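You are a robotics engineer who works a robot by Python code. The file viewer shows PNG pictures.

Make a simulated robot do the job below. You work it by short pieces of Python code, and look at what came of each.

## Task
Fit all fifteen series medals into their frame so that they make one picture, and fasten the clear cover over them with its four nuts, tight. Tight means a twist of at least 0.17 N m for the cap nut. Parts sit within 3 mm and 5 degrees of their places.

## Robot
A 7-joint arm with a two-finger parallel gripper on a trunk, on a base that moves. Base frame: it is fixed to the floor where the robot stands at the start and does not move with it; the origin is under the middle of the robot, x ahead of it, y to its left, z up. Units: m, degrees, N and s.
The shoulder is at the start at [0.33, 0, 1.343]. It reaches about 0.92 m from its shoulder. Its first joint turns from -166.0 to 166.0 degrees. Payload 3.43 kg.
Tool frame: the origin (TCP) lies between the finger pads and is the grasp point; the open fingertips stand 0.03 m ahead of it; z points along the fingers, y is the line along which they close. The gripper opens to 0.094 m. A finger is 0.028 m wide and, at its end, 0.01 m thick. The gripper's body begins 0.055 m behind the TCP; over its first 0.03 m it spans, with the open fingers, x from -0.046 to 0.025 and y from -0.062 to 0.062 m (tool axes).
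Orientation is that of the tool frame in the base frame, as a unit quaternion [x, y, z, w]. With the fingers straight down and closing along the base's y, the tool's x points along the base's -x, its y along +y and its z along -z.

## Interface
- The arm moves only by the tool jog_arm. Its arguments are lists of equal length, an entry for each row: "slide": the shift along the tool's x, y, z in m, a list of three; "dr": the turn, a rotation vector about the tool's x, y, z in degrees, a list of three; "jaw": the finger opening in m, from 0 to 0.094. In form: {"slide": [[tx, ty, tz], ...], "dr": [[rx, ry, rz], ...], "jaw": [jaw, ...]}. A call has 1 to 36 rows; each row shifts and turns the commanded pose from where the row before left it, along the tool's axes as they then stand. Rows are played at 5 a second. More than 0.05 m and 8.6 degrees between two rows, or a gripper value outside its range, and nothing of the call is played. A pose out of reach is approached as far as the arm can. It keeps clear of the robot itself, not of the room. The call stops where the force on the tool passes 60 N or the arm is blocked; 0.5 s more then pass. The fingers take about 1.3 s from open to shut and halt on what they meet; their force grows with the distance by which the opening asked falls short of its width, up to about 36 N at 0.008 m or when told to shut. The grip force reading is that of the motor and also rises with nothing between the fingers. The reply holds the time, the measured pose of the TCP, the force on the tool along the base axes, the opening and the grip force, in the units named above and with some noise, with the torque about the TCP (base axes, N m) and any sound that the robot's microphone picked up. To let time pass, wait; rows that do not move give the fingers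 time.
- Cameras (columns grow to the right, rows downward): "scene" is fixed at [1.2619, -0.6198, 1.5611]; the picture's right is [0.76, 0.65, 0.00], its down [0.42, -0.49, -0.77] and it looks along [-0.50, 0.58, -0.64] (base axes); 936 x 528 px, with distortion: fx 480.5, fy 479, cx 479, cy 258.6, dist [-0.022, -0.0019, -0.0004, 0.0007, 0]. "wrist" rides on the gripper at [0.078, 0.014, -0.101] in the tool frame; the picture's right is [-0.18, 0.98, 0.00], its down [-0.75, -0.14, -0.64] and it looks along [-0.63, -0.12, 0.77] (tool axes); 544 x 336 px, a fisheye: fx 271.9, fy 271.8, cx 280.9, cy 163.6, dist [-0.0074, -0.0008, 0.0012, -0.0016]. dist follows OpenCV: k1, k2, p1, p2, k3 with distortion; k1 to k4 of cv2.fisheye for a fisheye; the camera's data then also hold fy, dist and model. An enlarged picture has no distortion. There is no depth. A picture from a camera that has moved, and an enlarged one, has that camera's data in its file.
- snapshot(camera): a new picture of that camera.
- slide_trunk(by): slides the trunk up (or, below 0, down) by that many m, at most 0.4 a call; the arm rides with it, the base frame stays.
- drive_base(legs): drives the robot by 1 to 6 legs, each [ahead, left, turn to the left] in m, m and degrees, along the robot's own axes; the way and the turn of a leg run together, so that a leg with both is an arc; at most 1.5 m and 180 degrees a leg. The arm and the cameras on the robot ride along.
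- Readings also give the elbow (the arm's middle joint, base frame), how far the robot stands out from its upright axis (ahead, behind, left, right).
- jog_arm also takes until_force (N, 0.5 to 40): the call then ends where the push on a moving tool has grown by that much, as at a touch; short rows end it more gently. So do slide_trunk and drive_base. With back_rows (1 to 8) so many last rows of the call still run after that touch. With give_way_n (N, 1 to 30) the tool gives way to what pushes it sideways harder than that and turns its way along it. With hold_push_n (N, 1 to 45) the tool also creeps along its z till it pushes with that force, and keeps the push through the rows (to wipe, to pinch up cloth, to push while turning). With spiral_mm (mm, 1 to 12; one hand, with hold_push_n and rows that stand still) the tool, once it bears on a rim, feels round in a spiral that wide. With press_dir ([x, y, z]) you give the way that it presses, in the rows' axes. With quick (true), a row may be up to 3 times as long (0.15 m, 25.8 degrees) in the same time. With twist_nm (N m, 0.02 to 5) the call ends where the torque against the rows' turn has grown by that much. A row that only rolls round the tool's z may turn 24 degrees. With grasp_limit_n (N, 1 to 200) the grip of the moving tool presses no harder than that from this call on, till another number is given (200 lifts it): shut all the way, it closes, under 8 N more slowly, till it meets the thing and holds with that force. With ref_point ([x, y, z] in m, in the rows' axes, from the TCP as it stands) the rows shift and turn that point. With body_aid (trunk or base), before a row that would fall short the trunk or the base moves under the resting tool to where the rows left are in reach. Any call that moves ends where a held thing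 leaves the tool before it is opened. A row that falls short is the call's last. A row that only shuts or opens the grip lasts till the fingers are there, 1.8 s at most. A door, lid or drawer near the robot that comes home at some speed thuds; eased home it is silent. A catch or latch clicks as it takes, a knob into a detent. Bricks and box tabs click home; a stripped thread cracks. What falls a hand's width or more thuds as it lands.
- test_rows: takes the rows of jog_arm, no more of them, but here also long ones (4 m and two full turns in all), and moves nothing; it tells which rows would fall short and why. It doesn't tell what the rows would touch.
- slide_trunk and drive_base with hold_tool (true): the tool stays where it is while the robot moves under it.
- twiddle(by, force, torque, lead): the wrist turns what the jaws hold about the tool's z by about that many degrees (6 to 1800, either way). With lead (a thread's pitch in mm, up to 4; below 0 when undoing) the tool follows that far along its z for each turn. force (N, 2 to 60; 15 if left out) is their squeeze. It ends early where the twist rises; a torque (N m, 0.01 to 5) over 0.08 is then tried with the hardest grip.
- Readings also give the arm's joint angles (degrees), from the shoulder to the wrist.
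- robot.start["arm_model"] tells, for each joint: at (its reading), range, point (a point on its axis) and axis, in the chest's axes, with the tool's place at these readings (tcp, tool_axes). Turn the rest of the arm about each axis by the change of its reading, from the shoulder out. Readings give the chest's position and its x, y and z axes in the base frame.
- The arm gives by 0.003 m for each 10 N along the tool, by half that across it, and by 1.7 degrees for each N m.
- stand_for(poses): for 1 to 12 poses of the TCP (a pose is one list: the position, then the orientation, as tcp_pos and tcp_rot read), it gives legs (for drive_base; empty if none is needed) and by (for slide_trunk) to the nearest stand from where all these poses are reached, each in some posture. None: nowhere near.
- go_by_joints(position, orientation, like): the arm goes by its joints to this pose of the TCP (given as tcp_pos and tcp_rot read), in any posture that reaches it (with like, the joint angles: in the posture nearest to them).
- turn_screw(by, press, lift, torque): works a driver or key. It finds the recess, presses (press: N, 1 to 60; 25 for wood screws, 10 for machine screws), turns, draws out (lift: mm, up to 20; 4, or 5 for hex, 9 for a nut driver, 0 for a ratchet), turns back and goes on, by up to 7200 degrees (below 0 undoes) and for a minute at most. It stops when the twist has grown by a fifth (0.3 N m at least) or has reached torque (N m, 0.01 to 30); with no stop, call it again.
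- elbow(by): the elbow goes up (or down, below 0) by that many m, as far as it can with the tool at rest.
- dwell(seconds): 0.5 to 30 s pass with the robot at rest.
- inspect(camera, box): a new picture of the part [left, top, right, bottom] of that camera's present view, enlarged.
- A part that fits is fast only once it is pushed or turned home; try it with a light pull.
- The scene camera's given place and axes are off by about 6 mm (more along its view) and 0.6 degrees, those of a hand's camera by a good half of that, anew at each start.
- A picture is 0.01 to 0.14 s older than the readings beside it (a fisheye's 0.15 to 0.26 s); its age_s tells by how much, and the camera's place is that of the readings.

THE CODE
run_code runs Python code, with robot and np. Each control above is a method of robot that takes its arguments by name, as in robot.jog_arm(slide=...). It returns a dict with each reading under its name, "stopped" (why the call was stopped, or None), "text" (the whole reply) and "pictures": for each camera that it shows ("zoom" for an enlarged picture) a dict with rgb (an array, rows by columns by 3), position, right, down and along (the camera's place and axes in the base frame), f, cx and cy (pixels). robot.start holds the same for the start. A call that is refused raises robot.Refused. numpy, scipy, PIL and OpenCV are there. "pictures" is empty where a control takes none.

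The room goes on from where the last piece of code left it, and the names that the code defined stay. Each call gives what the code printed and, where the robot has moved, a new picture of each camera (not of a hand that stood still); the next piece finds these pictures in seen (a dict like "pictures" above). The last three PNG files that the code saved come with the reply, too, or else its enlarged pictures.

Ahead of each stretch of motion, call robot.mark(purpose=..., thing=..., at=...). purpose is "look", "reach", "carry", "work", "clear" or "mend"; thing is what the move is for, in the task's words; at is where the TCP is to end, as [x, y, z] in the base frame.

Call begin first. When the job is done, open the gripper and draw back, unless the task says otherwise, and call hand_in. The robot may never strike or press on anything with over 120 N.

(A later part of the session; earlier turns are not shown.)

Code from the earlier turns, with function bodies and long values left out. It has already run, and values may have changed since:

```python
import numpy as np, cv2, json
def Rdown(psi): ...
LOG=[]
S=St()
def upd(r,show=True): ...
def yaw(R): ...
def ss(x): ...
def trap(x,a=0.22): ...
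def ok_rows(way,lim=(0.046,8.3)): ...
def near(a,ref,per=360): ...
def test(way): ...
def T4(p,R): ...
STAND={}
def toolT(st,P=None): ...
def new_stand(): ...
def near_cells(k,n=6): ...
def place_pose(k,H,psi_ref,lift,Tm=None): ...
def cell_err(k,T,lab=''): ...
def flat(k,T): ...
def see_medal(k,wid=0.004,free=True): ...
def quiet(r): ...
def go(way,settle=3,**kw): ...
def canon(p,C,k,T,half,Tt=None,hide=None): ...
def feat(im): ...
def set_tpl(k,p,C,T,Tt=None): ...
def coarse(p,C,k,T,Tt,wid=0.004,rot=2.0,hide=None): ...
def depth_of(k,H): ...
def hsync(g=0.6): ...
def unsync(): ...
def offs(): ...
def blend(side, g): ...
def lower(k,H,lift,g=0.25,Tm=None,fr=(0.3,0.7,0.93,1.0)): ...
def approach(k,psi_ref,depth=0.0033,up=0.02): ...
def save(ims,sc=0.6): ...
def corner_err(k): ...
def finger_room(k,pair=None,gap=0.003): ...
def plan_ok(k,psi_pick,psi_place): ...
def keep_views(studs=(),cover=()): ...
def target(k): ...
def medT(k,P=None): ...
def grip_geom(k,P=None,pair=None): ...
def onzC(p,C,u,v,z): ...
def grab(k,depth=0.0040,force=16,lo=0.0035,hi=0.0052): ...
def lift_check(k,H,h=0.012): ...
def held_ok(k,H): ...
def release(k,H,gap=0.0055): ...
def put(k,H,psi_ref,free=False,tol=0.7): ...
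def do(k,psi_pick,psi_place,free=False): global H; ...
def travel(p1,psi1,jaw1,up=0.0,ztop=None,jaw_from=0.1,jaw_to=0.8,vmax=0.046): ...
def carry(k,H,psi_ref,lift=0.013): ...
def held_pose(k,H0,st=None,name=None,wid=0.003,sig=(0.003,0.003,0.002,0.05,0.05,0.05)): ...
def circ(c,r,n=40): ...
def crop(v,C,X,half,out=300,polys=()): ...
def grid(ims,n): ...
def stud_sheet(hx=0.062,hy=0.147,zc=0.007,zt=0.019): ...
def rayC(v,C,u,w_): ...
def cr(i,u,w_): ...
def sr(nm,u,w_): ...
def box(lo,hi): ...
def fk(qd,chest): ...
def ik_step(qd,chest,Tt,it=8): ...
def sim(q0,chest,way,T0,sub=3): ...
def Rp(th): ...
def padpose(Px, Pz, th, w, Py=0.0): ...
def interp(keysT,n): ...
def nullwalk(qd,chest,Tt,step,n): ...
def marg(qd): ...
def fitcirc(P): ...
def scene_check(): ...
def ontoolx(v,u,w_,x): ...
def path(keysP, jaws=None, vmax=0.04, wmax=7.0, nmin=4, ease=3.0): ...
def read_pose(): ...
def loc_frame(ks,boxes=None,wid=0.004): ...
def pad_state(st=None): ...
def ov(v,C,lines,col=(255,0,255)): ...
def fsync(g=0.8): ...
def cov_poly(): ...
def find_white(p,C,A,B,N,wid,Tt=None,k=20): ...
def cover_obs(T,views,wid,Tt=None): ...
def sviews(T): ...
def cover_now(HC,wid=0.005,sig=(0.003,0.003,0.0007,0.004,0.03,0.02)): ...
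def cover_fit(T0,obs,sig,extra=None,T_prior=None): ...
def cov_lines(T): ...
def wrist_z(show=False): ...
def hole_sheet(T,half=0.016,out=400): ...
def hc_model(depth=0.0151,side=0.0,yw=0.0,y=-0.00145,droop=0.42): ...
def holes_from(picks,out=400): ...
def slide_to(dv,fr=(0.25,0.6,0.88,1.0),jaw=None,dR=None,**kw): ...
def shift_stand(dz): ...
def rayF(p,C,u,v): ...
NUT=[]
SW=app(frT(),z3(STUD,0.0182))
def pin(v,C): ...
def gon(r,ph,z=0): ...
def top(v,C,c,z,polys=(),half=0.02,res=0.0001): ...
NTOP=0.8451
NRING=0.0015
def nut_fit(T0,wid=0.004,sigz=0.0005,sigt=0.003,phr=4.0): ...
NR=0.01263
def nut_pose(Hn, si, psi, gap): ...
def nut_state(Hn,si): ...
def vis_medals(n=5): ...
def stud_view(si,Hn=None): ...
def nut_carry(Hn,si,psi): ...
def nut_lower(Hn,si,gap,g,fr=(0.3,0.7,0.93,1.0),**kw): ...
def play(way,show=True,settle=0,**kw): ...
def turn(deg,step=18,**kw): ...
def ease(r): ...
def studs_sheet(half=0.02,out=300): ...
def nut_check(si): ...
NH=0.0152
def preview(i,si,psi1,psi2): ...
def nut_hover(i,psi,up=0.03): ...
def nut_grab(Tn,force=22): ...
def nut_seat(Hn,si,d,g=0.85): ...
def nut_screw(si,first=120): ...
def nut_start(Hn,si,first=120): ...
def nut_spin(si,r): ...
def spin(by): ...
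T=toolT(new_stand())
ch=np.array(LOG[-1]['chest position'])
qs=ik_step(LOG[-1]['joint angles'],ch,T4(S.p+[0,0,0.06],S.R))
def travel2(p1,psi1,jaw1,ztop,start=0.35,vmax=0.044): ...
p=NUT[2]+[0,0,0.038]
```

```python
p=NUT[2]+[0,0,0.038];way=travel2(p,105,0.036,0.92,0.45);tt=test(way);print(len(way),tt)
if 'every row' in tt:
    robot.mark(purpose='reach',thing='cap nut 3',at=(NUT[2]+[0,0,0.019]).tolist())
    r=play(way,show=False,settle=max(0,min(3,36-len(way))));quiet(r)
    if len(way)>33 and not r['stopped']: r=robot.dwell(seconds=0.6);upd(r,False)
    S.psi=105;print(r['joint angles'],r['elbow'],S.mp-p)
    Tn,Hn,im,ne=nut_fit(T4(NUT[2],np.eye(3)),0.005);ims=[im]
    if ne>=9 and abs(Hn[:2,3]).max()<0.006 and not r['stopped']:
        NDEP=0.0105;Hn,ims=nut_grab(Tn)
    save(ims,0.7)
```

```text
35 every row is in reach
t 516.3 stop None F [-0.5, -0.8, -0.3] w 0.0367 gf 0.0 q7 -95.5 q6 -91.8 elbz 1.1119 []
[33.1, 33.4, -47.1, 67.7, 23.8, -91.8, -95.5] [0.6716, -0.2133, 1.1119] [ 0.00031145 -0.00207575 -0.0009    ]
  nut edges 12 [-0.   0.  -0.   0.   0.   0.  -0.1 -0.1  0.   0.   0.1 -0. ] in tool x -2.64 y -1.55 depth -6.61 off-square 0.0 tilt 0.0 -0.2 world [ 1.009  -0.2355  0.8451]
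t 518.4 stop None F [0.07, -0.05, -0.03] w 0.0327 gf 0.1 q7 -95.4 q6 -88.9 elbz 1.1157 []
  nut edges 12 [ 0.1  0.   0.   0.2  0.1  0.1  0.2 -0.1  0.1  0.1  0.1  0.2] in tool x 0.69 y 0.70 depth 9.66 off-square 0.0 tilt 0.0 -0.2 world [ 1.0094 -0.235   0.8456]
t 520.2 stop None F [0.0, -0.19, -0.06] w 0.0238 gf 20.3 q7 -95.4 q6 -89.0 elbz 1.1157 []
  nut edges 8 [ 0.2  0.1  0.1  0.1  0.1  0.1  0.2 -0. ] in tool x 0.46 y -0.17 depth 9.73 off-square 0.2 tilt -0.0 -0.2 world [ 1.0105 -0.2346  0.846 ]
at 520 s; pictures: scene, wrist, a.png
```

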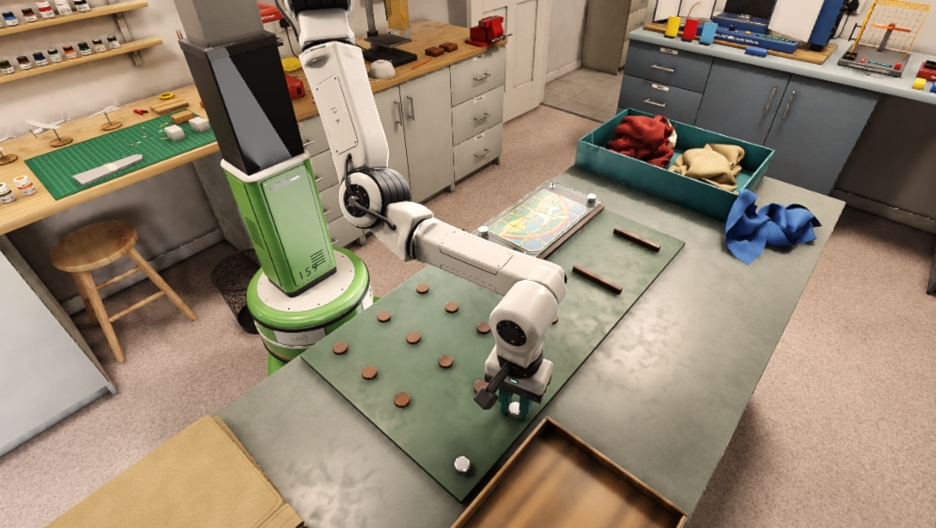

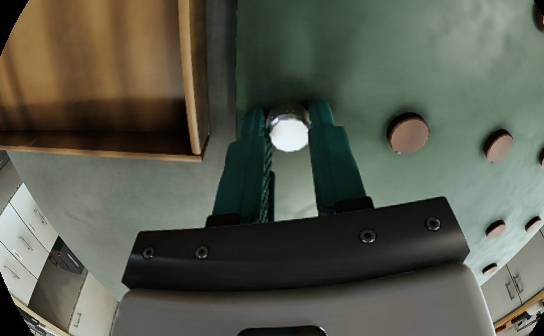

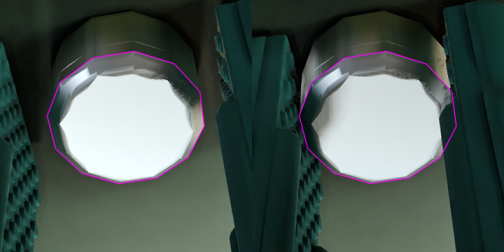

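```python
for psi in (135,150,165,180):
    p,R=nut_pose(Hn,2,psi,0.007)
    way=travel(p,psi,0.0,up=0.02,ztop=0.925,vmax=0.044)
    o=sim(LOG[-1]['joint angles'],np.array(LOG[-1]['chest position']),way,T4(S.p,S.R))
    print(psi,len(way),o[-1][0].round(0),o[-1][1][3].round(2),'min elbow z %.2f margin %.0f'%(min(x[1][3][2] for x in o),min(marg(x[0]) for x in o)),test(way[1::2]+way[-1:]))
print(robot.start['arm_model'])
```

```text
135 17 [  22.    3.  -67.  108.    3. -109.  -90.] [ 0.51 -0.09  1.04] min elbow z 1.04 margin 3 every row is in reach
150 17 [  24.    3.  -69.  108.    3. -109. -104.] [ 0.51 -0.09  1.04] min elbow z 1.04 margin 3 every row is in reach
165 17 [  27.    3.  -72.  108.    3. -109. -119.] [ 0.51 -0.09  1.04] min elbow z 1.04 margin 3 every row is in reach
180 17 [  30.    3.  -75.  108.    3. -109. -134.] [ 0.51 -0.1   1.04] min elbow z 1.04 margin 3 every row is in reach
{'at': [14.43, 88.5, -68.34, 130.39, 103.28, -107.33, 117.71], 'range': [[-164.0, 164.0], [-66.0, 124.0], [-147.0, 147.0], [2.0, 147.0], [-164.0, 164.0], [-115.0, 115.0], [-172.0, 172.0]], 'point': [[-0.0003, -0.0001, 0.1003], [-0.0003, -0.0001, 0.0003], [0.1075, -0.0278, -0.0026], [0.3679, -0.0588, 0.0045], [0.3547, 0.0449, 0.0441], [0.3126, 0.264, 0.1108], [0.3126, 0.264, 0.0408]], 'axis': [[0.0002, 0.0001, -1.0], [-0.2491, -0.9685, -0.0001], [0.9681, -0.2491, -0.0259], [-0.0687, -0.3636, 0.929], [-0.4439, 0.8451, 0.2979], [0.8853, 0.465, 0.0002], [0.0001, 0.0002, -1.0]], 'slides': [False, False, False, False, False, False, False], 'tcp': [0.3126, 0.264, -0.0942], 'tool_axes': [[-1.0, -0.0001, -0.0001], [-0.0001, 1.0, 0.0002], [0.0001, 0.0002, -1.0]]}
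at 520 s; pictures: scene, wrist
```

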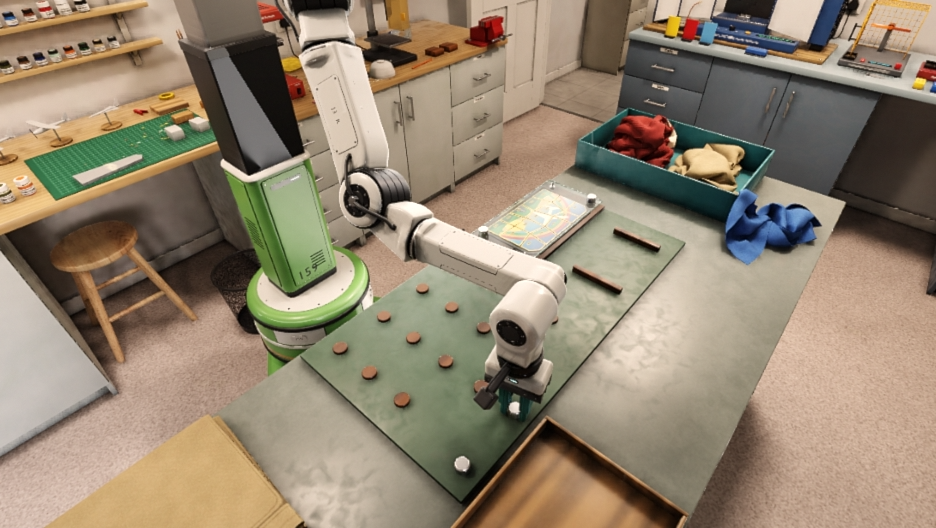

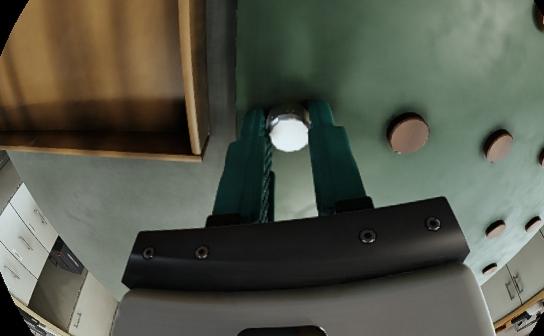

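```python
si=2;Hn,d,ims=nut_carry(Hn,si,172);save([ims],1.0)
```

```text
t 524.3 stop None F [-0.17, -0.22, -0.33] w 0.0238 gf 20.5 q7 -126.6 q6 -109.4 elbz 1.0357 []
  nut edges 9 [ 0.6 -0.6 -2.1  1.  -0.2 -0.2 -0.2 -0.1 -0. ] in tool x 0.40 y -0.16 depth 9.55 off-square 0.2 tilt 0.1 -0.1 world [0.7859 0.0897 0.8859]
   ['16', '11', '9', '3', '14']
  obs 19 med 0.31 out [] est-read [-0.1  1.1 -0.7  1.1  0.2  1.5]
  nut foot vs stud tip [-0.59 -1.08  7.28] over cover 15.18 lean -0.12 -0.19 est-cmd [-0.56 -1.16  0.46]
at 524 s; pictures: scene, wrist
```

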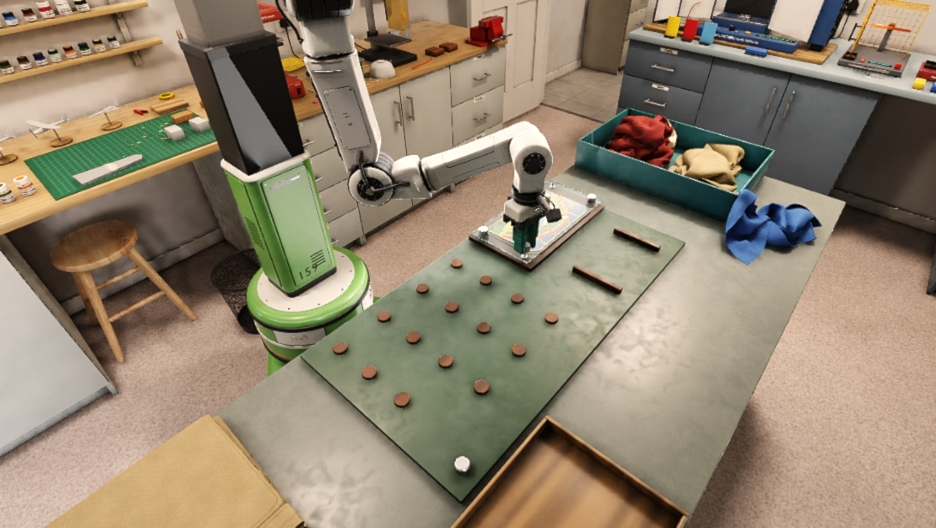

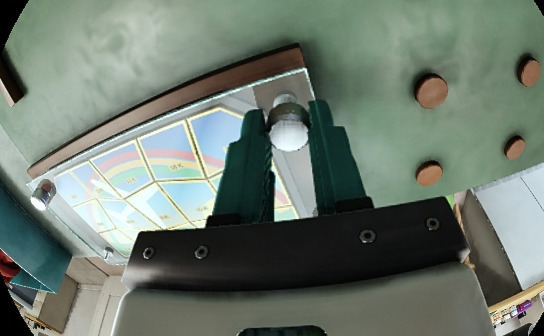

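```python
save(ims,1.0)
```

```text
at 524 s; pictures: a.png
```

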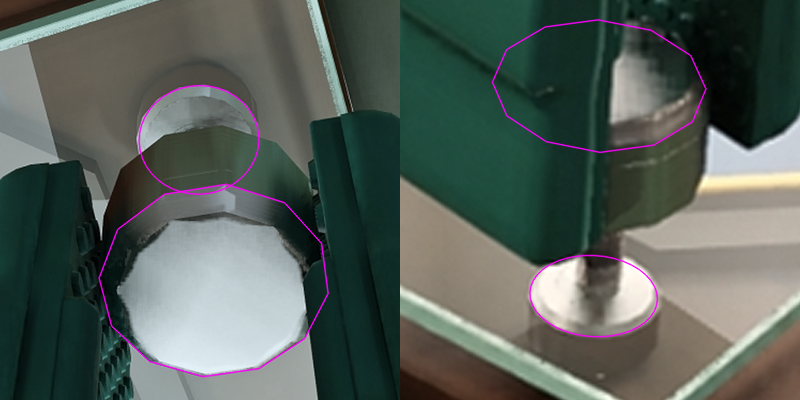

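```python
d,r=nut_lower(Hn,si,0.0012,0.7)
if np.hypot(*d[:2])<1.2:
    d,r=nut_seat(Hn,si,d)
save(stud_view(si,Hn),1.0)
```

```text
t 525.8 stop None F [0.08, 0.01, -0.33] w 0.0238 gf 21.0 q7 -126.6 q6 -108.2 elbz 1.0384 []
  torque [0.03, 0.02, -0.02]
  obs 18 med 0.30 out [] est-read [-0.2  0.6  0.1  0.5 -0.4  2. ]
  nut foot vs stud tip [ 1.04 -0.41  1.26] over cover 9.16 lean -0.08 -0.16 est-cmd [ 1.03 -0.46  0.06]
t 528.1 stop stopped in row 9: the force on the tool changed by as much as was asked; the commanded pose now lies on the row's line, as far along as the tool got F [0.0, -1.3, 1.3] w 0.0238 gf 20.2 q7 -126.9 q6 -107.2 elbz 1.0409 []
t 528.6 stop None F [-0.29, -0.83, 0.89] w 0.0238 gf 20.7 q7 -126.9 q6 -107.2 elbz 1.0409 []
  obs 20 med 0.28 out [] est-read [ 0.6  0.8  0.6 -0.3 -1.   2.3]
  nut foot vs stud tip [-0.83  0.29 -5.65] over cover 2.25 lean -0.04 -0.12 est-cmd [ 0.5  -0.85 -0.6 ]
at 529 s; pictures: scene, wrist, a.png
```

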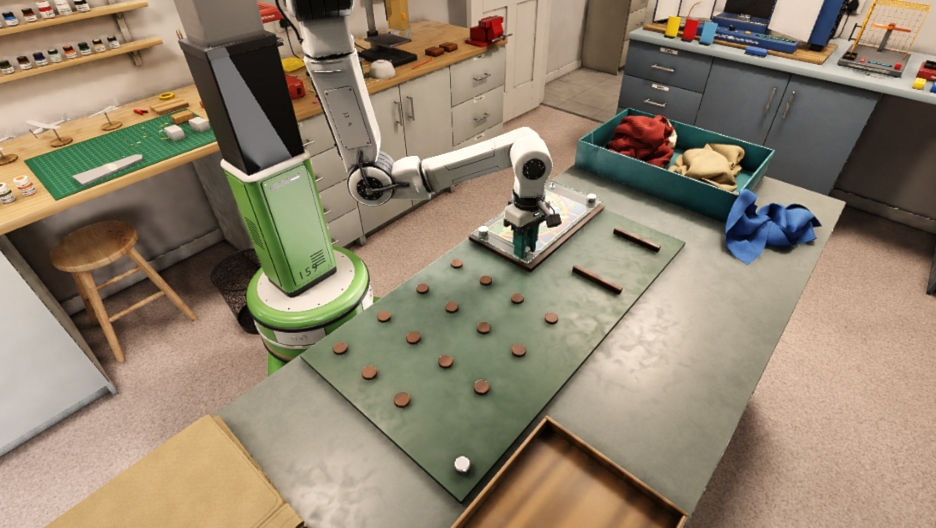

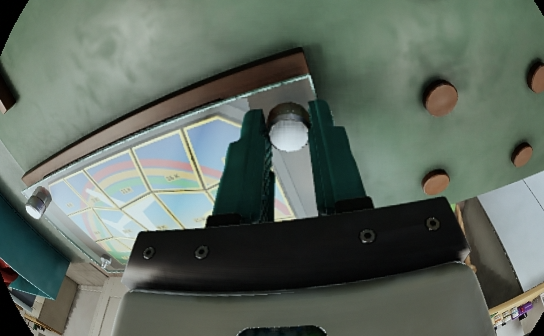

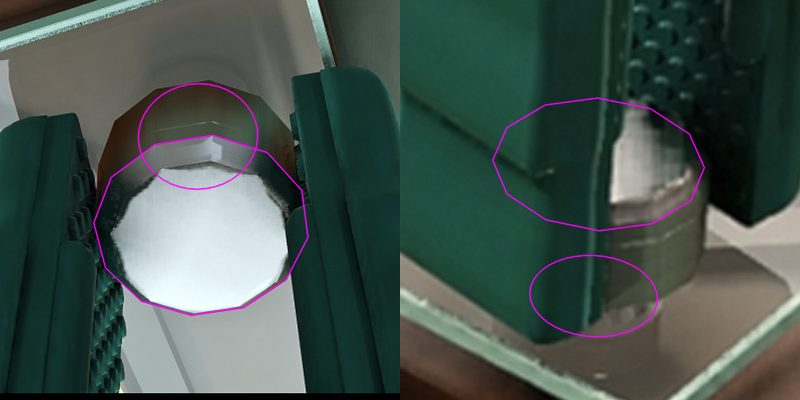

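```python
d,r,Hn2=nut_start(Hn,si);save(stud_view(si,Hn2),1.0)
```

```text
t 531.4 stop None F [5.17, 1.55, 2.01] w 0.0238 gf 21.0 q7 -7.3 q6 -106.7 elbz 1.0385 []
  torque [0.12, -0.13, 0.02] psi 52.1 ['stands out: [0.701, 0.45, 0.318, 0.317]', 'chest position: [0.4681, -0.1116, 1.4079]', 'chest axes: [[1.0, -0.004, -0.0002], [0.004, 1.0, -0.0001], [0.0002, 0.0001, 1.0]]']
  obs 20 med 0.30 out [] est-read [ 0.4 -0.4  0.4  1.   1.7  0.8]
  nut edges 8 [ 0.8 -0.3  0.5  0.   0.1  0.3  0.2 -0.3] in tool x 0.45 y -0.26 depth 9.89 off-square 0.3 tilt -0.1 -0.2 world [0.7868 0.0913 0.8734]
  nut foot vs stud tip [ 0.99  0.64 -5.6 ] over cover 2.30 lean -0.66 0.08 est-cmd [ 0.08 -0.53 -0.4 ]
at 531 s; pictures: scene, wrist, a.png
```

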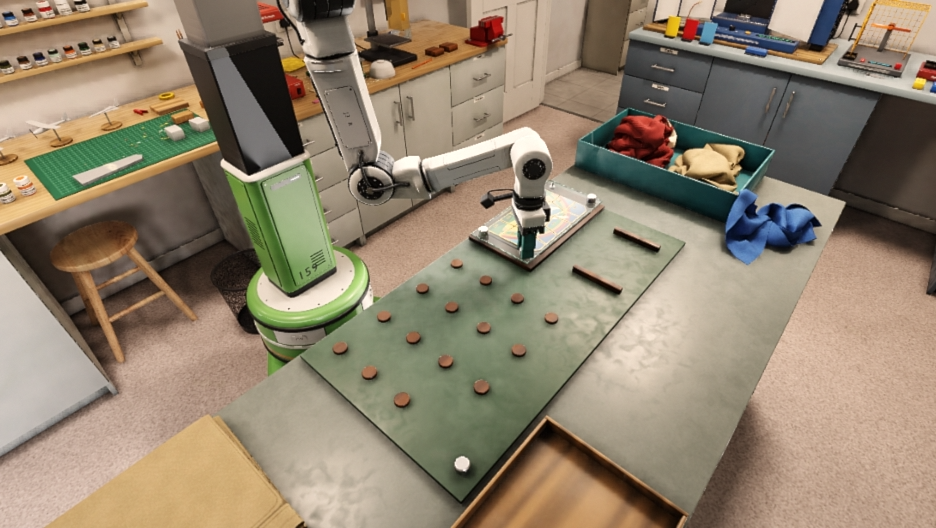

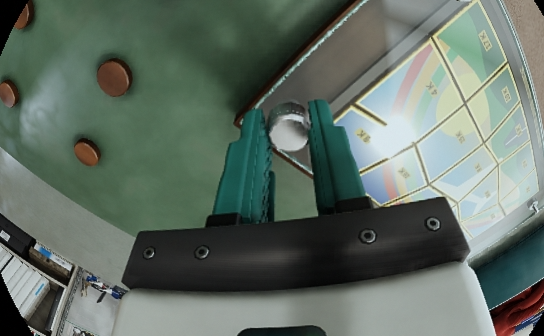

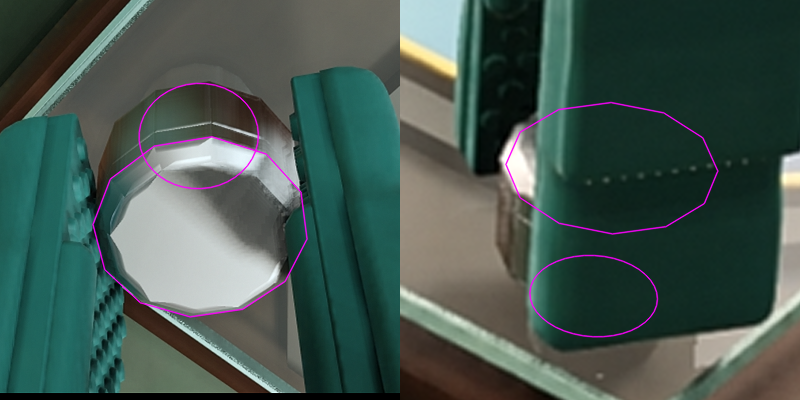

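```python
r=nut_spin(si,r)
Tn,Hn_,im=nut_check(si);save([im],1.0)
```

```text
t 532.1 stop None F [4.75, 1.82, 2.01] w 0.0238 gf 20.7 q7 -7.3 q6 -106.7 elbz 1.0385 []
['t: 593.1', 'gripper_width: 0.0381', 'joint angles: [-16.1, 1.0, -26.7, 105.7, 0.9, -105.8, 151.9]', 'elbow: [0.5033, -0.0839, 1.036]', 'fingers rolled: 1060.0', 'strokes: 7']
  obs 21 med 0.23 out [] est-read [-0.5 -0.3  0.2  0.1  1.9 -0.1]
  nut edges 10 [ 0.9  0.1  0.1 -0.1 -0.1 -0.4  0.5 -0.2  0.6 -2.7] in tool x -1.40 y -0.28 depth 10.83 off-square 2.3 tilt -0.8 0.1 world [0.7855 0.0898 0.8709]
  nut foot vs stud tip [-0.44 -0.83 -8.11] over cover -0.21 lean -0.03 -0.07 est-cmd [-0.46 -0.41 -0.23]
at 593 s; pictures: scene, wrist, a.png
```

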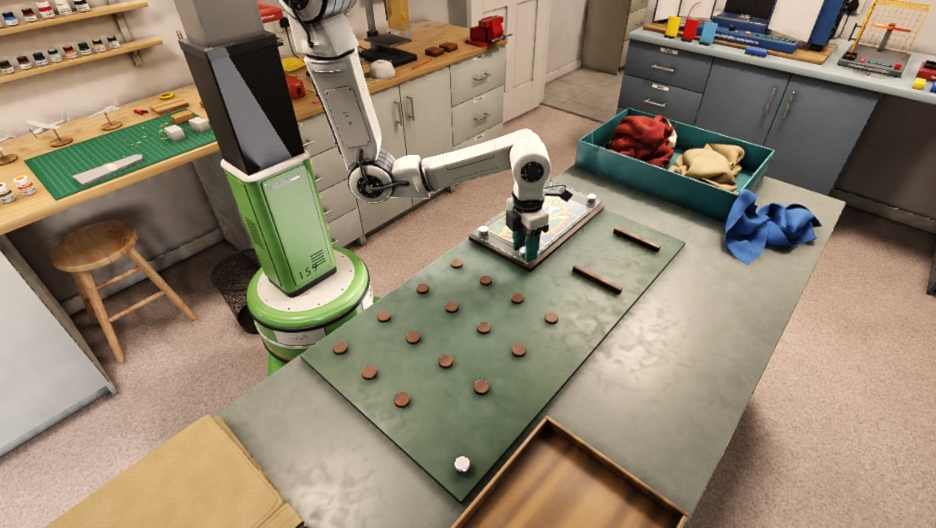

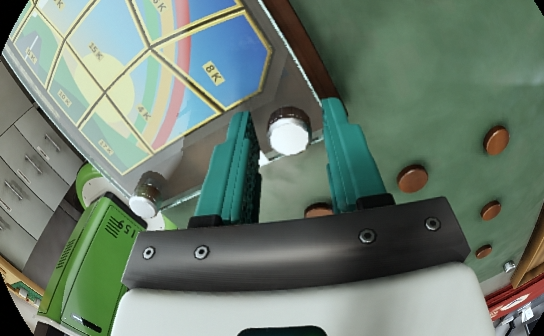

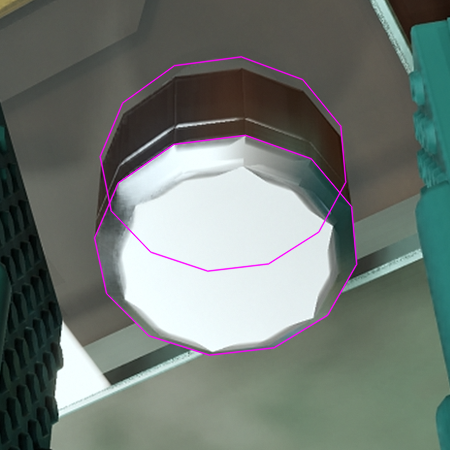

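```python
r=spin(360);print(r['text'])
Tn,Hn_,im=nut_check(si);save([im],1.0)
```

```text
['t: 623.0', 'tcp_pos: [0.7868, 0.0901, 0.8892]', 'gripper_width: 0.038', 'joint angles: [-19.1, 1.0, -23.6, 105.6, 0.7, -106.1, 151.5]', 'elbow: [0.5033, -0.0839, 1.036]', 'fingers rolled: 360.0', 'strokes: 3'] -108.9
t: 623.0
tcp_pos: [0.7868, 0.0901, 0.8892]
tcp_rot: [0.814, 0.582, 0.003, -0.003]
force: [0.1, -0.2, 0.4]
mean force: [-0.29, 0.03, -0.08]
wrist_torque: [0.01, -0.01, 0.01]
gripper_width: 0.038
grasp_force: 0.0
joint angles: [-19.1, 1.0, -23.6, 105.6, 0.7, -106.1, 151.5]
elbow: [0.5033, -0.0839, 1.036]
trunk travel left (down, up): [-0.603, 0.007]
robot x, y, heading: [0.1376, -0.1115, -0.4]
stands out: [0.709, 0.45, 0.318, 0.317]
chest position: [0.468, -0.1117, 1.408]
chest axes: [[1.0, -0.004, -0.0001], [0.004, 1.0, -0.0001], [0.0001, 0.0001, 1.0]]
fingers rolled: 360.0
strokes: 3
  obs 21 med 0.20 out [] est-read [-1.1 -0.4 -0.9  0.9 -0.2 -0.9]
  nut edges 12 [ 0.6  0.5 -0.2 -0.  -0.  -0.1 -0.5  0.7 -0.3  0.4  0.3 -3.2] in tool x 0.32 y -0.61 depth 10.78 off-square 4.2 tilt -0.4 0.2 world [0.7856 0.0899 0.8709]
  nut foot vs stud tip [-0.34 -0.78 -8.09] over cover -0.19 lean -0.05 -0.05 est-cmd [-0.74 -0.87  0.91]
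at 623 s; pictures: scene, wrist, a.png
```

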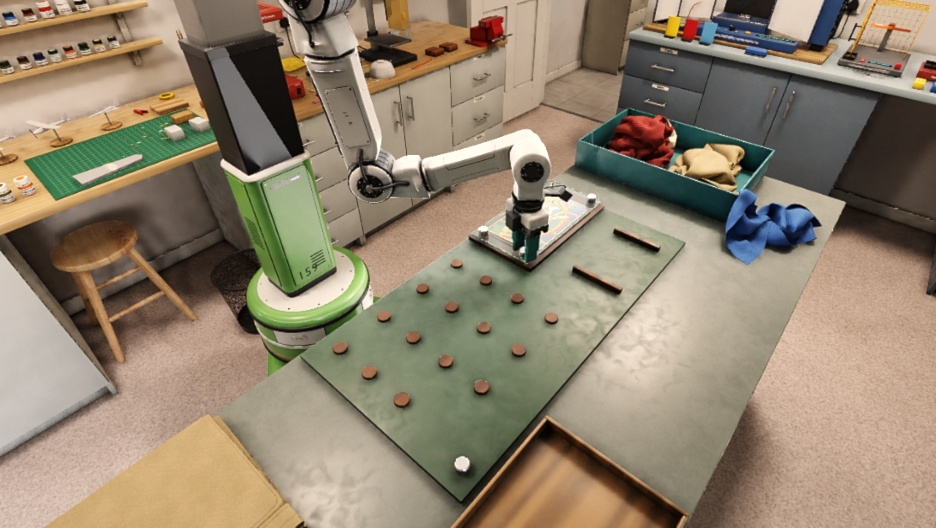

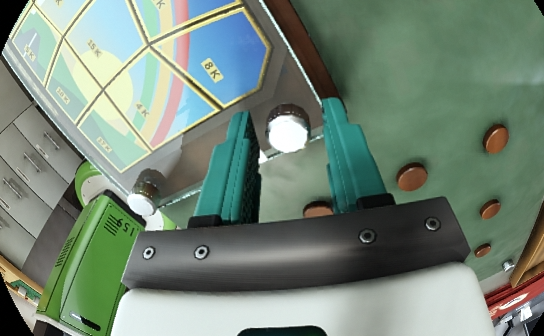

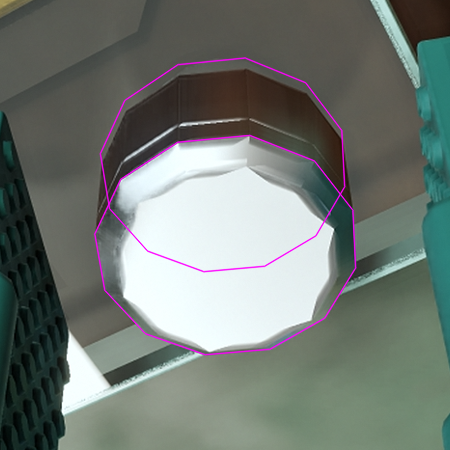

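```python
for k,l in enumerate(LOG):
    if 'fingers rolled' in l:
        pv=LOG[k-1]
        print(k,'t',pv['t'],'->',l['t'],'z',pv['tcp_pos'],'->',l['tcp_pos'],'rolled',l['fingers rolled'],'strokes',l['strokes'],l['stopped'],'q7',pv['joint angles'][6],l['joint angles'][6])
        print('   ',[x for x in l.get('text','').split('\n')[15:]])
print(NH,NR,NRING,NTOP,NDEP)
print(np.degrees(np.arctan2(Tn[1,0],Tn[0,0])),yaw(S.mR),Hn_)
```

```text
136 t 325.3 -> 389.2 z [0.7859, 0.3875, 0.8921] -> [0.7872, 0.387, 0.8897] rolled 816.0 strokes 7 the twist at the wrist rose to the torque asked for q7 119.6 42.4
    ['fingers rolled: 816.0', 'strokes: 7', 'stopped: the twist at the wrist rose to the torque asked for']
147 t 409.5 -> 472.6 z [0.6624, 0.0927, 0.8911] -> [0.6618, 0.0899, 0.8874] rolled 1130.0 strokes 7 None q7 -30.7 153.8
    ['fingers rolled: 1130.0', 'strokes: 7']
148 t 472.6 -> 508.7 z [0.6618, 0.0899, 0.8874] -> [0.6625, 0.0916, 0.8865] rolled 275.0 strokes 4 the twist at the wrist rose to the torque asked for q7 153.8 92.9
    ['fingers rolled: 275.0', 'strokes: 4', 'stopped: the twist at the wrist rose to the torque asked for']
159 t 532.1 -> 593.1 z [0.7865, 0.0924, 0.8939] -> [0.7866, 0.0912, 0.8903] rolled 1060.0 strokes 7 None q7 -7.3 151.9
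    ['fingers rolled: 1060.0', 'strokes: 7']
160 t 593.1 -> 623.0 z [0.7866, 0.0912, 0.8903] -> [0.7868, 0.0901, 0.8892] rolled 360.0 strokes 3 None q7 151.9 151.5
    ['fingers rolled: 360.0', 'strokes: 3']
0.0152 0.01263 0.0015 0.8451 0.0105
-98.03793415434366 -108.87106242291729 [[-9.82320262e-01  1.87076648e-01  7.01647818e-03  3.16658359e-04]
 [ 1.87061204e-01  9.82344264e-01 -2.80217436e-03 -6.10532796e-04]
 [-7.41681849e-03 -1.44012180e-03 -9.99971458e-01  1.92209107e-02]
 [ 0.00000000e+00  0.00000000e+00  0.00000000e+00  1.00000000e+00]]
at 623 s; pictures: none, as the robot has not moved
```

```python
T=toolT(new_stand());S.psi=-108.9
S.p=S.mp.copy();S.R=S.mR.copy();S.raw=T4(S.p,S.R)
print(T[:3,3],S.p,yaw(T[:3,:3]),yaw(S.R))
```

```text
[0.78605742 0.08923375 0.89010806] [0.7868 0.0901 0.8892] -108.81916160312709 -108.87106242291729
at 623 s; pictures: none, as the robot has not moved
```

```python
robot.mark(purpose='work',thing='cap nut',at=S.p.tolist())
tot=85.8;fr=np.diff([0]+[ss(k/7) for k in range(1,8)])
r=robot.jog_arm(slide=[[0,0,0]]*10,dr=[[0,0,-tot*f] for f in fr]+[[0,0,0]]*3,jaw=list(np.linspace(0.038,0.033,7))+[0.033]*3);upd(r,False);quiet(r)
S.p=S.mp.copy();S.R=S.mR.copy();S.raw=T4(S.p,S.R);S.jaw=0.033;S.psi=near(yaw(S.mR),-23)
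Tn,Hn_,im=nut_check(si);save([im],1.0)
```

```text
t 625.8 stop None F [-0.21, 0.15, -0.07] w 0.033 gf 0.2 q7 65.5 q6 -106.0 elbz 1.036 []
  obs 9 med 0.33 out [] est-read [ 0.3 -0.9 -0.9  0.2  0.9 -0.1]
  nut edges 9 [ 3.8 -0.9  0.1  0.1  0.2  0.1 -0.   0.3 -0.9] in tool x 0.37 y 0.64 depth 11.33 off-square 1.0 tilt -0.4 -0.7 world [0.7865 0.0904 0.8711]
  nut foot vs stud tip [ 0.53 -0.32 -7.85] over cover 0.05 lean -0.08 -0.03 est-cmd [-0.66 -0.74  0.9 ]
at 626 s; pictures: scene, wrist, a.png
```

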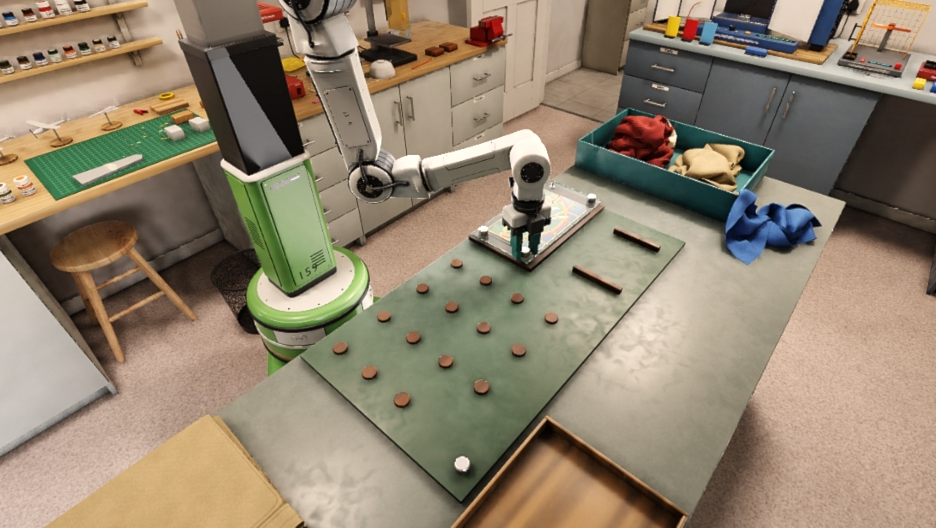

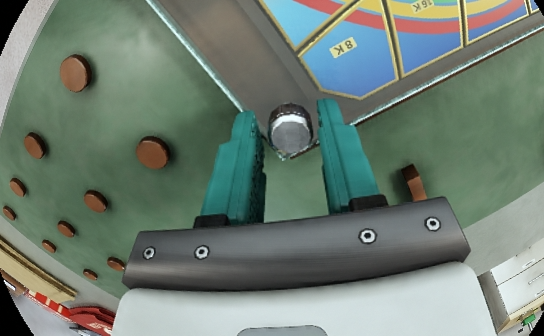

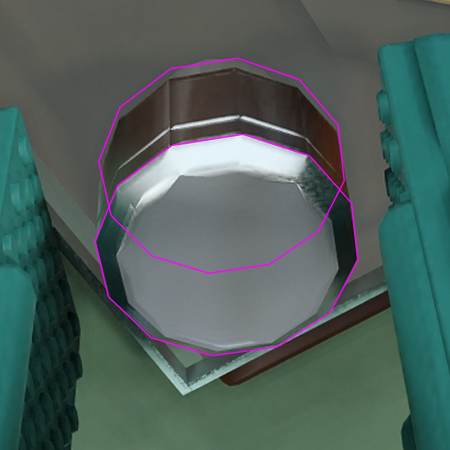

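```python
r=robot.jog_arm(slide=[[0,0.0007,0]]+[[0,0,0]]*3,dr=[[0,0,0]]*4,jaw=[0.033,0.0,0.0,0.0],grasp_limit_n=200);upd(r,False);quiet(r);print(r['wrist_torque'])
n=30
r=robot.jog_arm(slide=[[0,0,0]]*(n+3),dr=[[0,0,1.5]]*n+[[0,0,0]]*3,jaw=[0.0]*(n+3),twist_nm=0.24);upd(r,False);print(r['text']);print(yaw(S.mR))
S.p=S.mp.copy();S.R=S.mR.copy();S.raw=T4(S.p,S.R);S.jaw=0;S.psi=near(yaw(S.mR),-40)
Tn,Hn_,im=nut_check(si);save([im],1.0)
```

```text
t 627.1 stop None F [-0.73, -0.19, 0.34] w 0.0233 gf 36.0 q7 65.7 q6 -106.1 elbz 1.037 []
[0.04, -0.07, 0.09]
t: 628.0
tcp_pos: [0.7861, 0.0911, 0.8895]
tcp_rot: [0.209, 0.978, 0.005, -0.002]
force: [-0.4, 0.1, 1.1]
wrist_torque: [0.1, -0.08, -0.18]
gripper_width: 0.0233
grasp_force: 35.8
joint angles: [-18.5, 1.1, -24.1, 105.5, 1.0, -106.2, 66.8]
elbow: [0.5033, -0.0842, 1.0408]
joints allow a turn about the tool's z of: [100.0, -230.0]
trunk travel left (down, up): [-0.603, 0.007]
robot x, y, heading: [0.1376, -0.1115, -0.4]
stands out: [0.698, 0.45, 0.318, 0.317]
chest position: [0.468, -0.1117, 1.408]
chest axes: [[1.0, -0.004, -0.0001], [0.004, 1.0, -0.0001], [0.0001, 0.0001, 1.0]]
stopped in row 3: the torque grew by the amount asked; the commanded pose is now the measured one
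-24.127029441458607
  obs 9 med 0.16 out [] est-read [-0.4 -0.6 -0.3  0.   0.5 -0.2]
  nut edges 7 [ 3.8 -0.7 -0.1  0.2  0.3  0.1 -1.2] in tool x -0.09 y 0.01 depth 11.67 off-square -0.5 tilt -0.4 -0.4 world [0.7862 0.0905 0.8715]
  nut foot vs stud tip [ 0.3  -0.11 -7.5 ] over cover 0.40 lean -0.07 -0.11 est-cmd [ 0.07 -0.73  0.32]
at 628 s; pictures: scene, wrist, a.png
```

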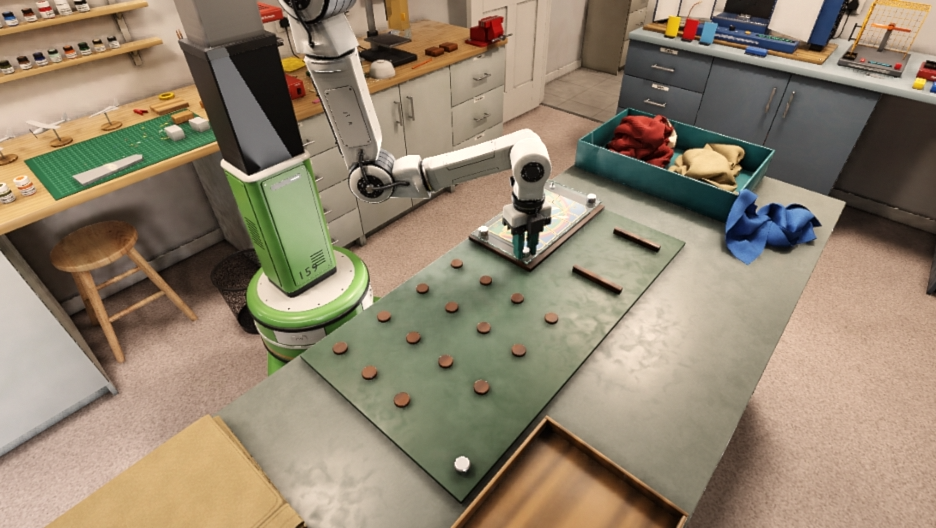

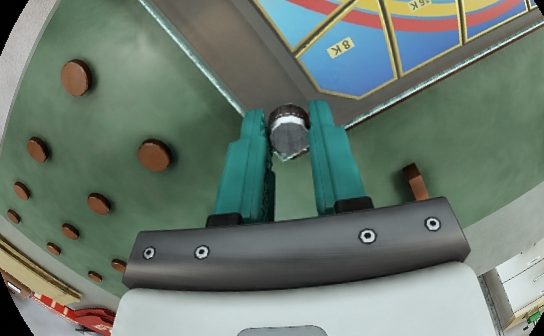

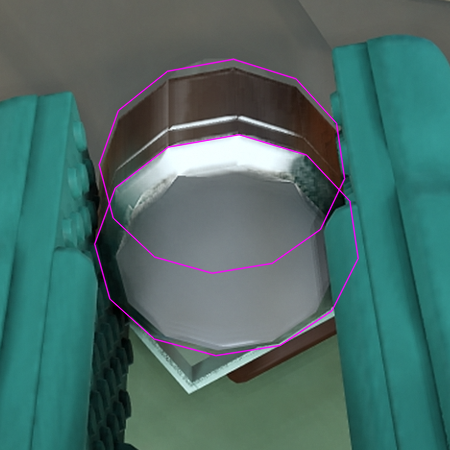

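```python
r=robot.jog_arm(slide=[[0,0,0]]*6,dr=[[0,0,0.7]]*3+[[0,0,0]]*3,jaw=[0.0]*6);upd(r,False);quiet(r);print(r['wrist_torque'],yaw(S.mR),r['joint angles'])
save([im],0.3)
```

```text
t 629.4 stop None F [0.04, -0.32, 0.06] w 0.0233 gf 36.0 q7 68.0 q6 -106.3 elbz 1.0408 []
[0.1, -0.07, 0.19] -25.183023273030173 [-18.6, 1.2, -24.2, 105.5, 1.0, -106.3, 68.0]
at 629 s; pictures: scene, wrist, a.png
```

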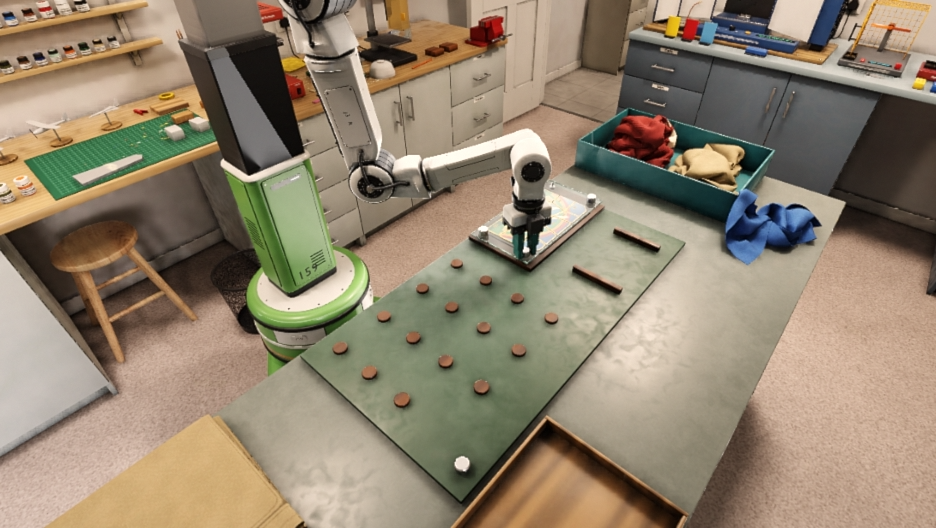

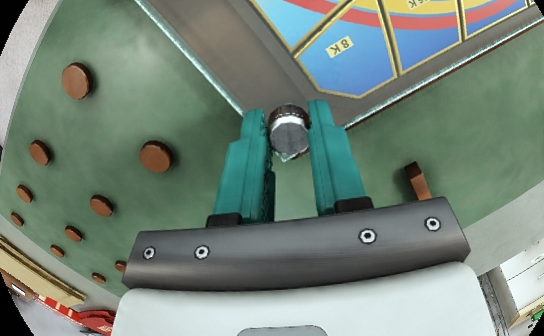

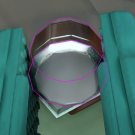

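```python
r=robot.jog_arm(slide=[[0,0,0]]*5,dr=[[0,0,0.4]]*2+[[0,0,0]]*3,jaw=[0.0]*5);upd(r,False);quiet(r);print(r['wrist_torque'],yaw(S.mR),r['joint angles'])
Tn,Hn_,im=nut_check(si);print(yaw(Tn[:3,:3]),np.degrees(np.arctan2(Tn[1,0],Tn[0,0])));save([im],1.0)
```

```text
t 630.4 stop None F [0.56, -2.71, 0.65] w 0.0235 gf 36.1 q7 69.2 q6 -106.4 elbz 1.0384 []
[-0.16, 0.11, 0.19] -26.350364382458665 [-18.7, 1.2, -24.2, 105.4, 0.8, -106.4, 69.2]
  obs 9 med 0.21 out [] est-read [-0.4 -0.7 -0.4  0.6  1.2 -0.6]
  nut edges 7 [ 1.  -1.2  0.6  1.   0.  -0.4 -0.9] in tool x 0.97 y 0.07 depth 13.64 off-square 0.7 tilt -0.3 -0.2 world [0.7852 0.091  0.8735]
  nut foot vs stud tip [-0.72  0.31 -5.47] over cover 2.43 lean -0.09 -0.00 est-cmd [-0.03 -0.7   0.37]
-12.024576612865992 -12.024614048934666
at 630 s; pictures: scene, wrist, a.png
```

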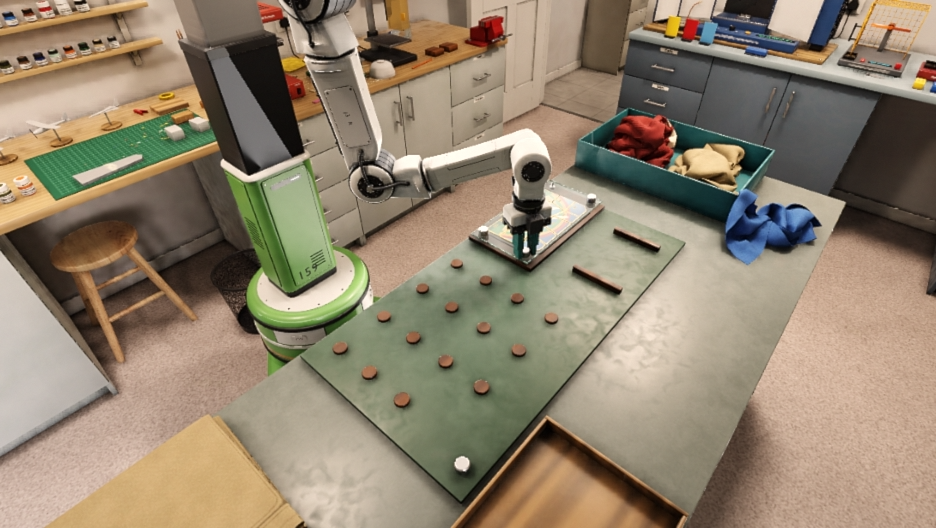

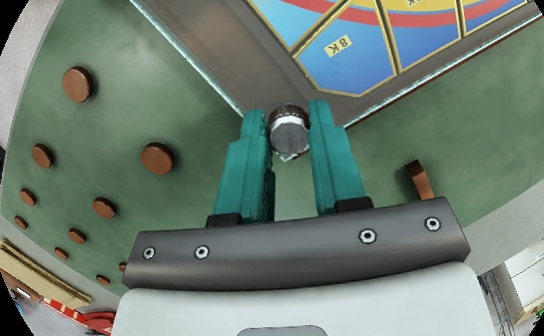

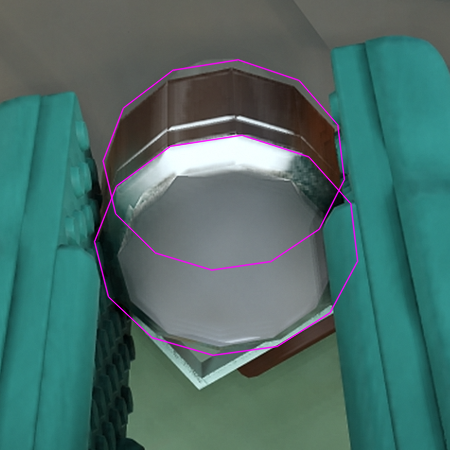

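```python
n=24
r=robot.jog_arm(slide=[[0,0,0]]*(n+3),dr=[[0,0,1.0]]*n+[[0,0,0]]*3,jaw=[0.0]*(n+3),twist_nm=0.11);upd(r,False);quiet(r);print(r['wrist_torque'],yaw(S.mR),r['joint angles']);print(r['text'].split('\n')[-2:])
Tn,Hn_,im=nut_check(si);print(yaw(Tn[:3,:3]));save([im],1.0)
```

```text
t 631.3 stop stopped in row 3: the torque grew by the amount asked; the commanded pose is now the measured one F [-0.5, 0.6, 0.7] w 0.0235 gf 35.8 q7 69.7 q6 -106.3 elbz 1.0399 []
[0.03, -0.01, -0.14] -26.93383568824036 [-18.7, 1.2, -24.2, 105.4, 0.8, -106.3, 69.7]
['chest axes: [[1.0, -0.0039, -0.0001], [0.0039, 1.0, -0.0001], [0.0001, 0.0001, 1.0]]', 'stopped in row 3: the torque grew by the amount asked; the commanded pose is now the measured one']
  obs 9 med 0.56 out [] est-read [-0.8 -0.3 -0.5 -0.   0.6 -0.7]
  nut edges 8 [ 0.5 -0.1  0.3  0.2 -0.2 -0.7  3.3 -3.8] in tool x -0.49 y -0.15 depth 11.07 off-square -1.4 tilt -0.2 -0.3 world [0.7868 0.0903 0.871 ]
  nut foot vs stud tip [ 0.82 -0.37 -7.94] over cover -0.04 lean 0.06 0.06 est-cmd [ 0.34 -0.5   0.48]
-10.474291484912568
at 631 s; pictures: scene, wrist, a.png
```

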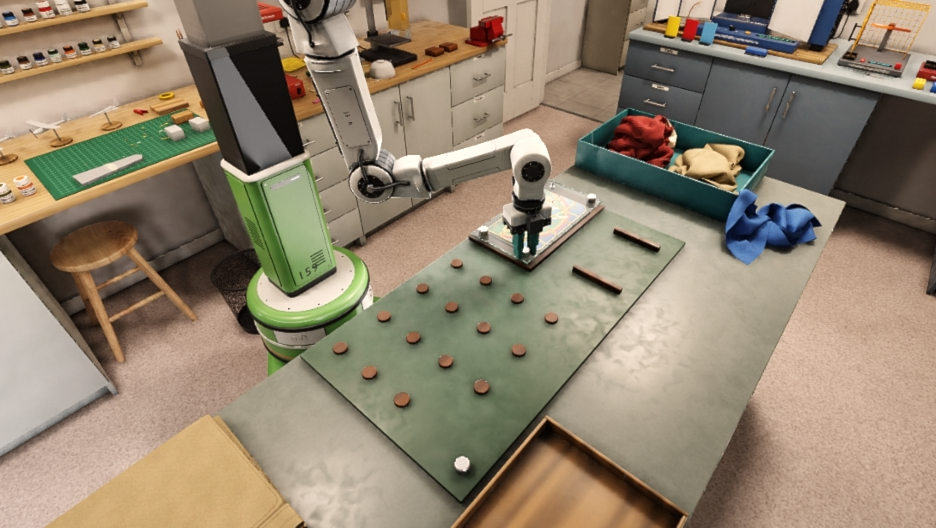

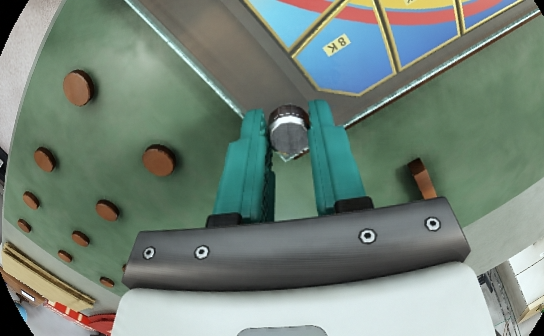

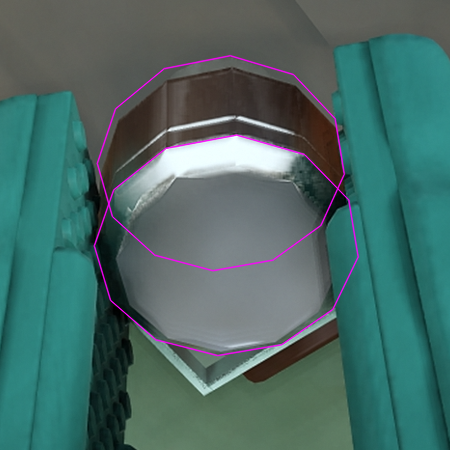

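```python
n=8
r=robot.jog_arm(slide=[[0,0,0]]*(n+2),dr=[[0,0,1.25]]*n+[[0,0,0]]*2,jaw=[0.0]*(n+2),twist_nm=0.62);upd(r,False);quiet(r);print(r['wrist_torque'],yaw(S.mR),r['joint angles']);print(r['text'].split('\n')[-2:])
Tn,Hn_,im=nut_check(si);print(yaw(Tn[:3,:3]));save([im],1.0)
```

```text
t 634.8 stop None F [-0.3, -0.32, 0.21] w 0.0235 gf 36.0 q7 79.0 q6 -106.5 elbz 1.0356 []
[0.06, 0.0, 0.36] -36.00023358282831 [-18.9, 1.3, -24.1, 105.3, 0.8, -106.5, 79.0]
['chest position: [0.4681, -0.1116, 1.4079]', 'chest axes: [[1.0, -0.0039, -0.0002], [0.0039, 1.0, -0.0001], [0.0002, 0.0001, 1.0]]']
  obs 5 med 0.13 out [] est-read [-0.5 -0.6 -0.3  1.5  0.3 -0.4]
  nut edges 7 [ 5.9  0.1 -0.3 -0.3  0.1  0.4 -1.9] in tool x -1.31 y -0.21 depth 10.07 off-square -3.9 tilt -0.2 0.1 world [0.7866 0.0898 0.8699]
  nut foot vs stud tip [ 0.67 -0.91 -9.07] over cover -1.17 lean 0.03 -0.09 est-cmd [-0.34 -0.45  0.35]
-17.05945928914737
at 635 s; pictures: scene, wrist, a.png
```

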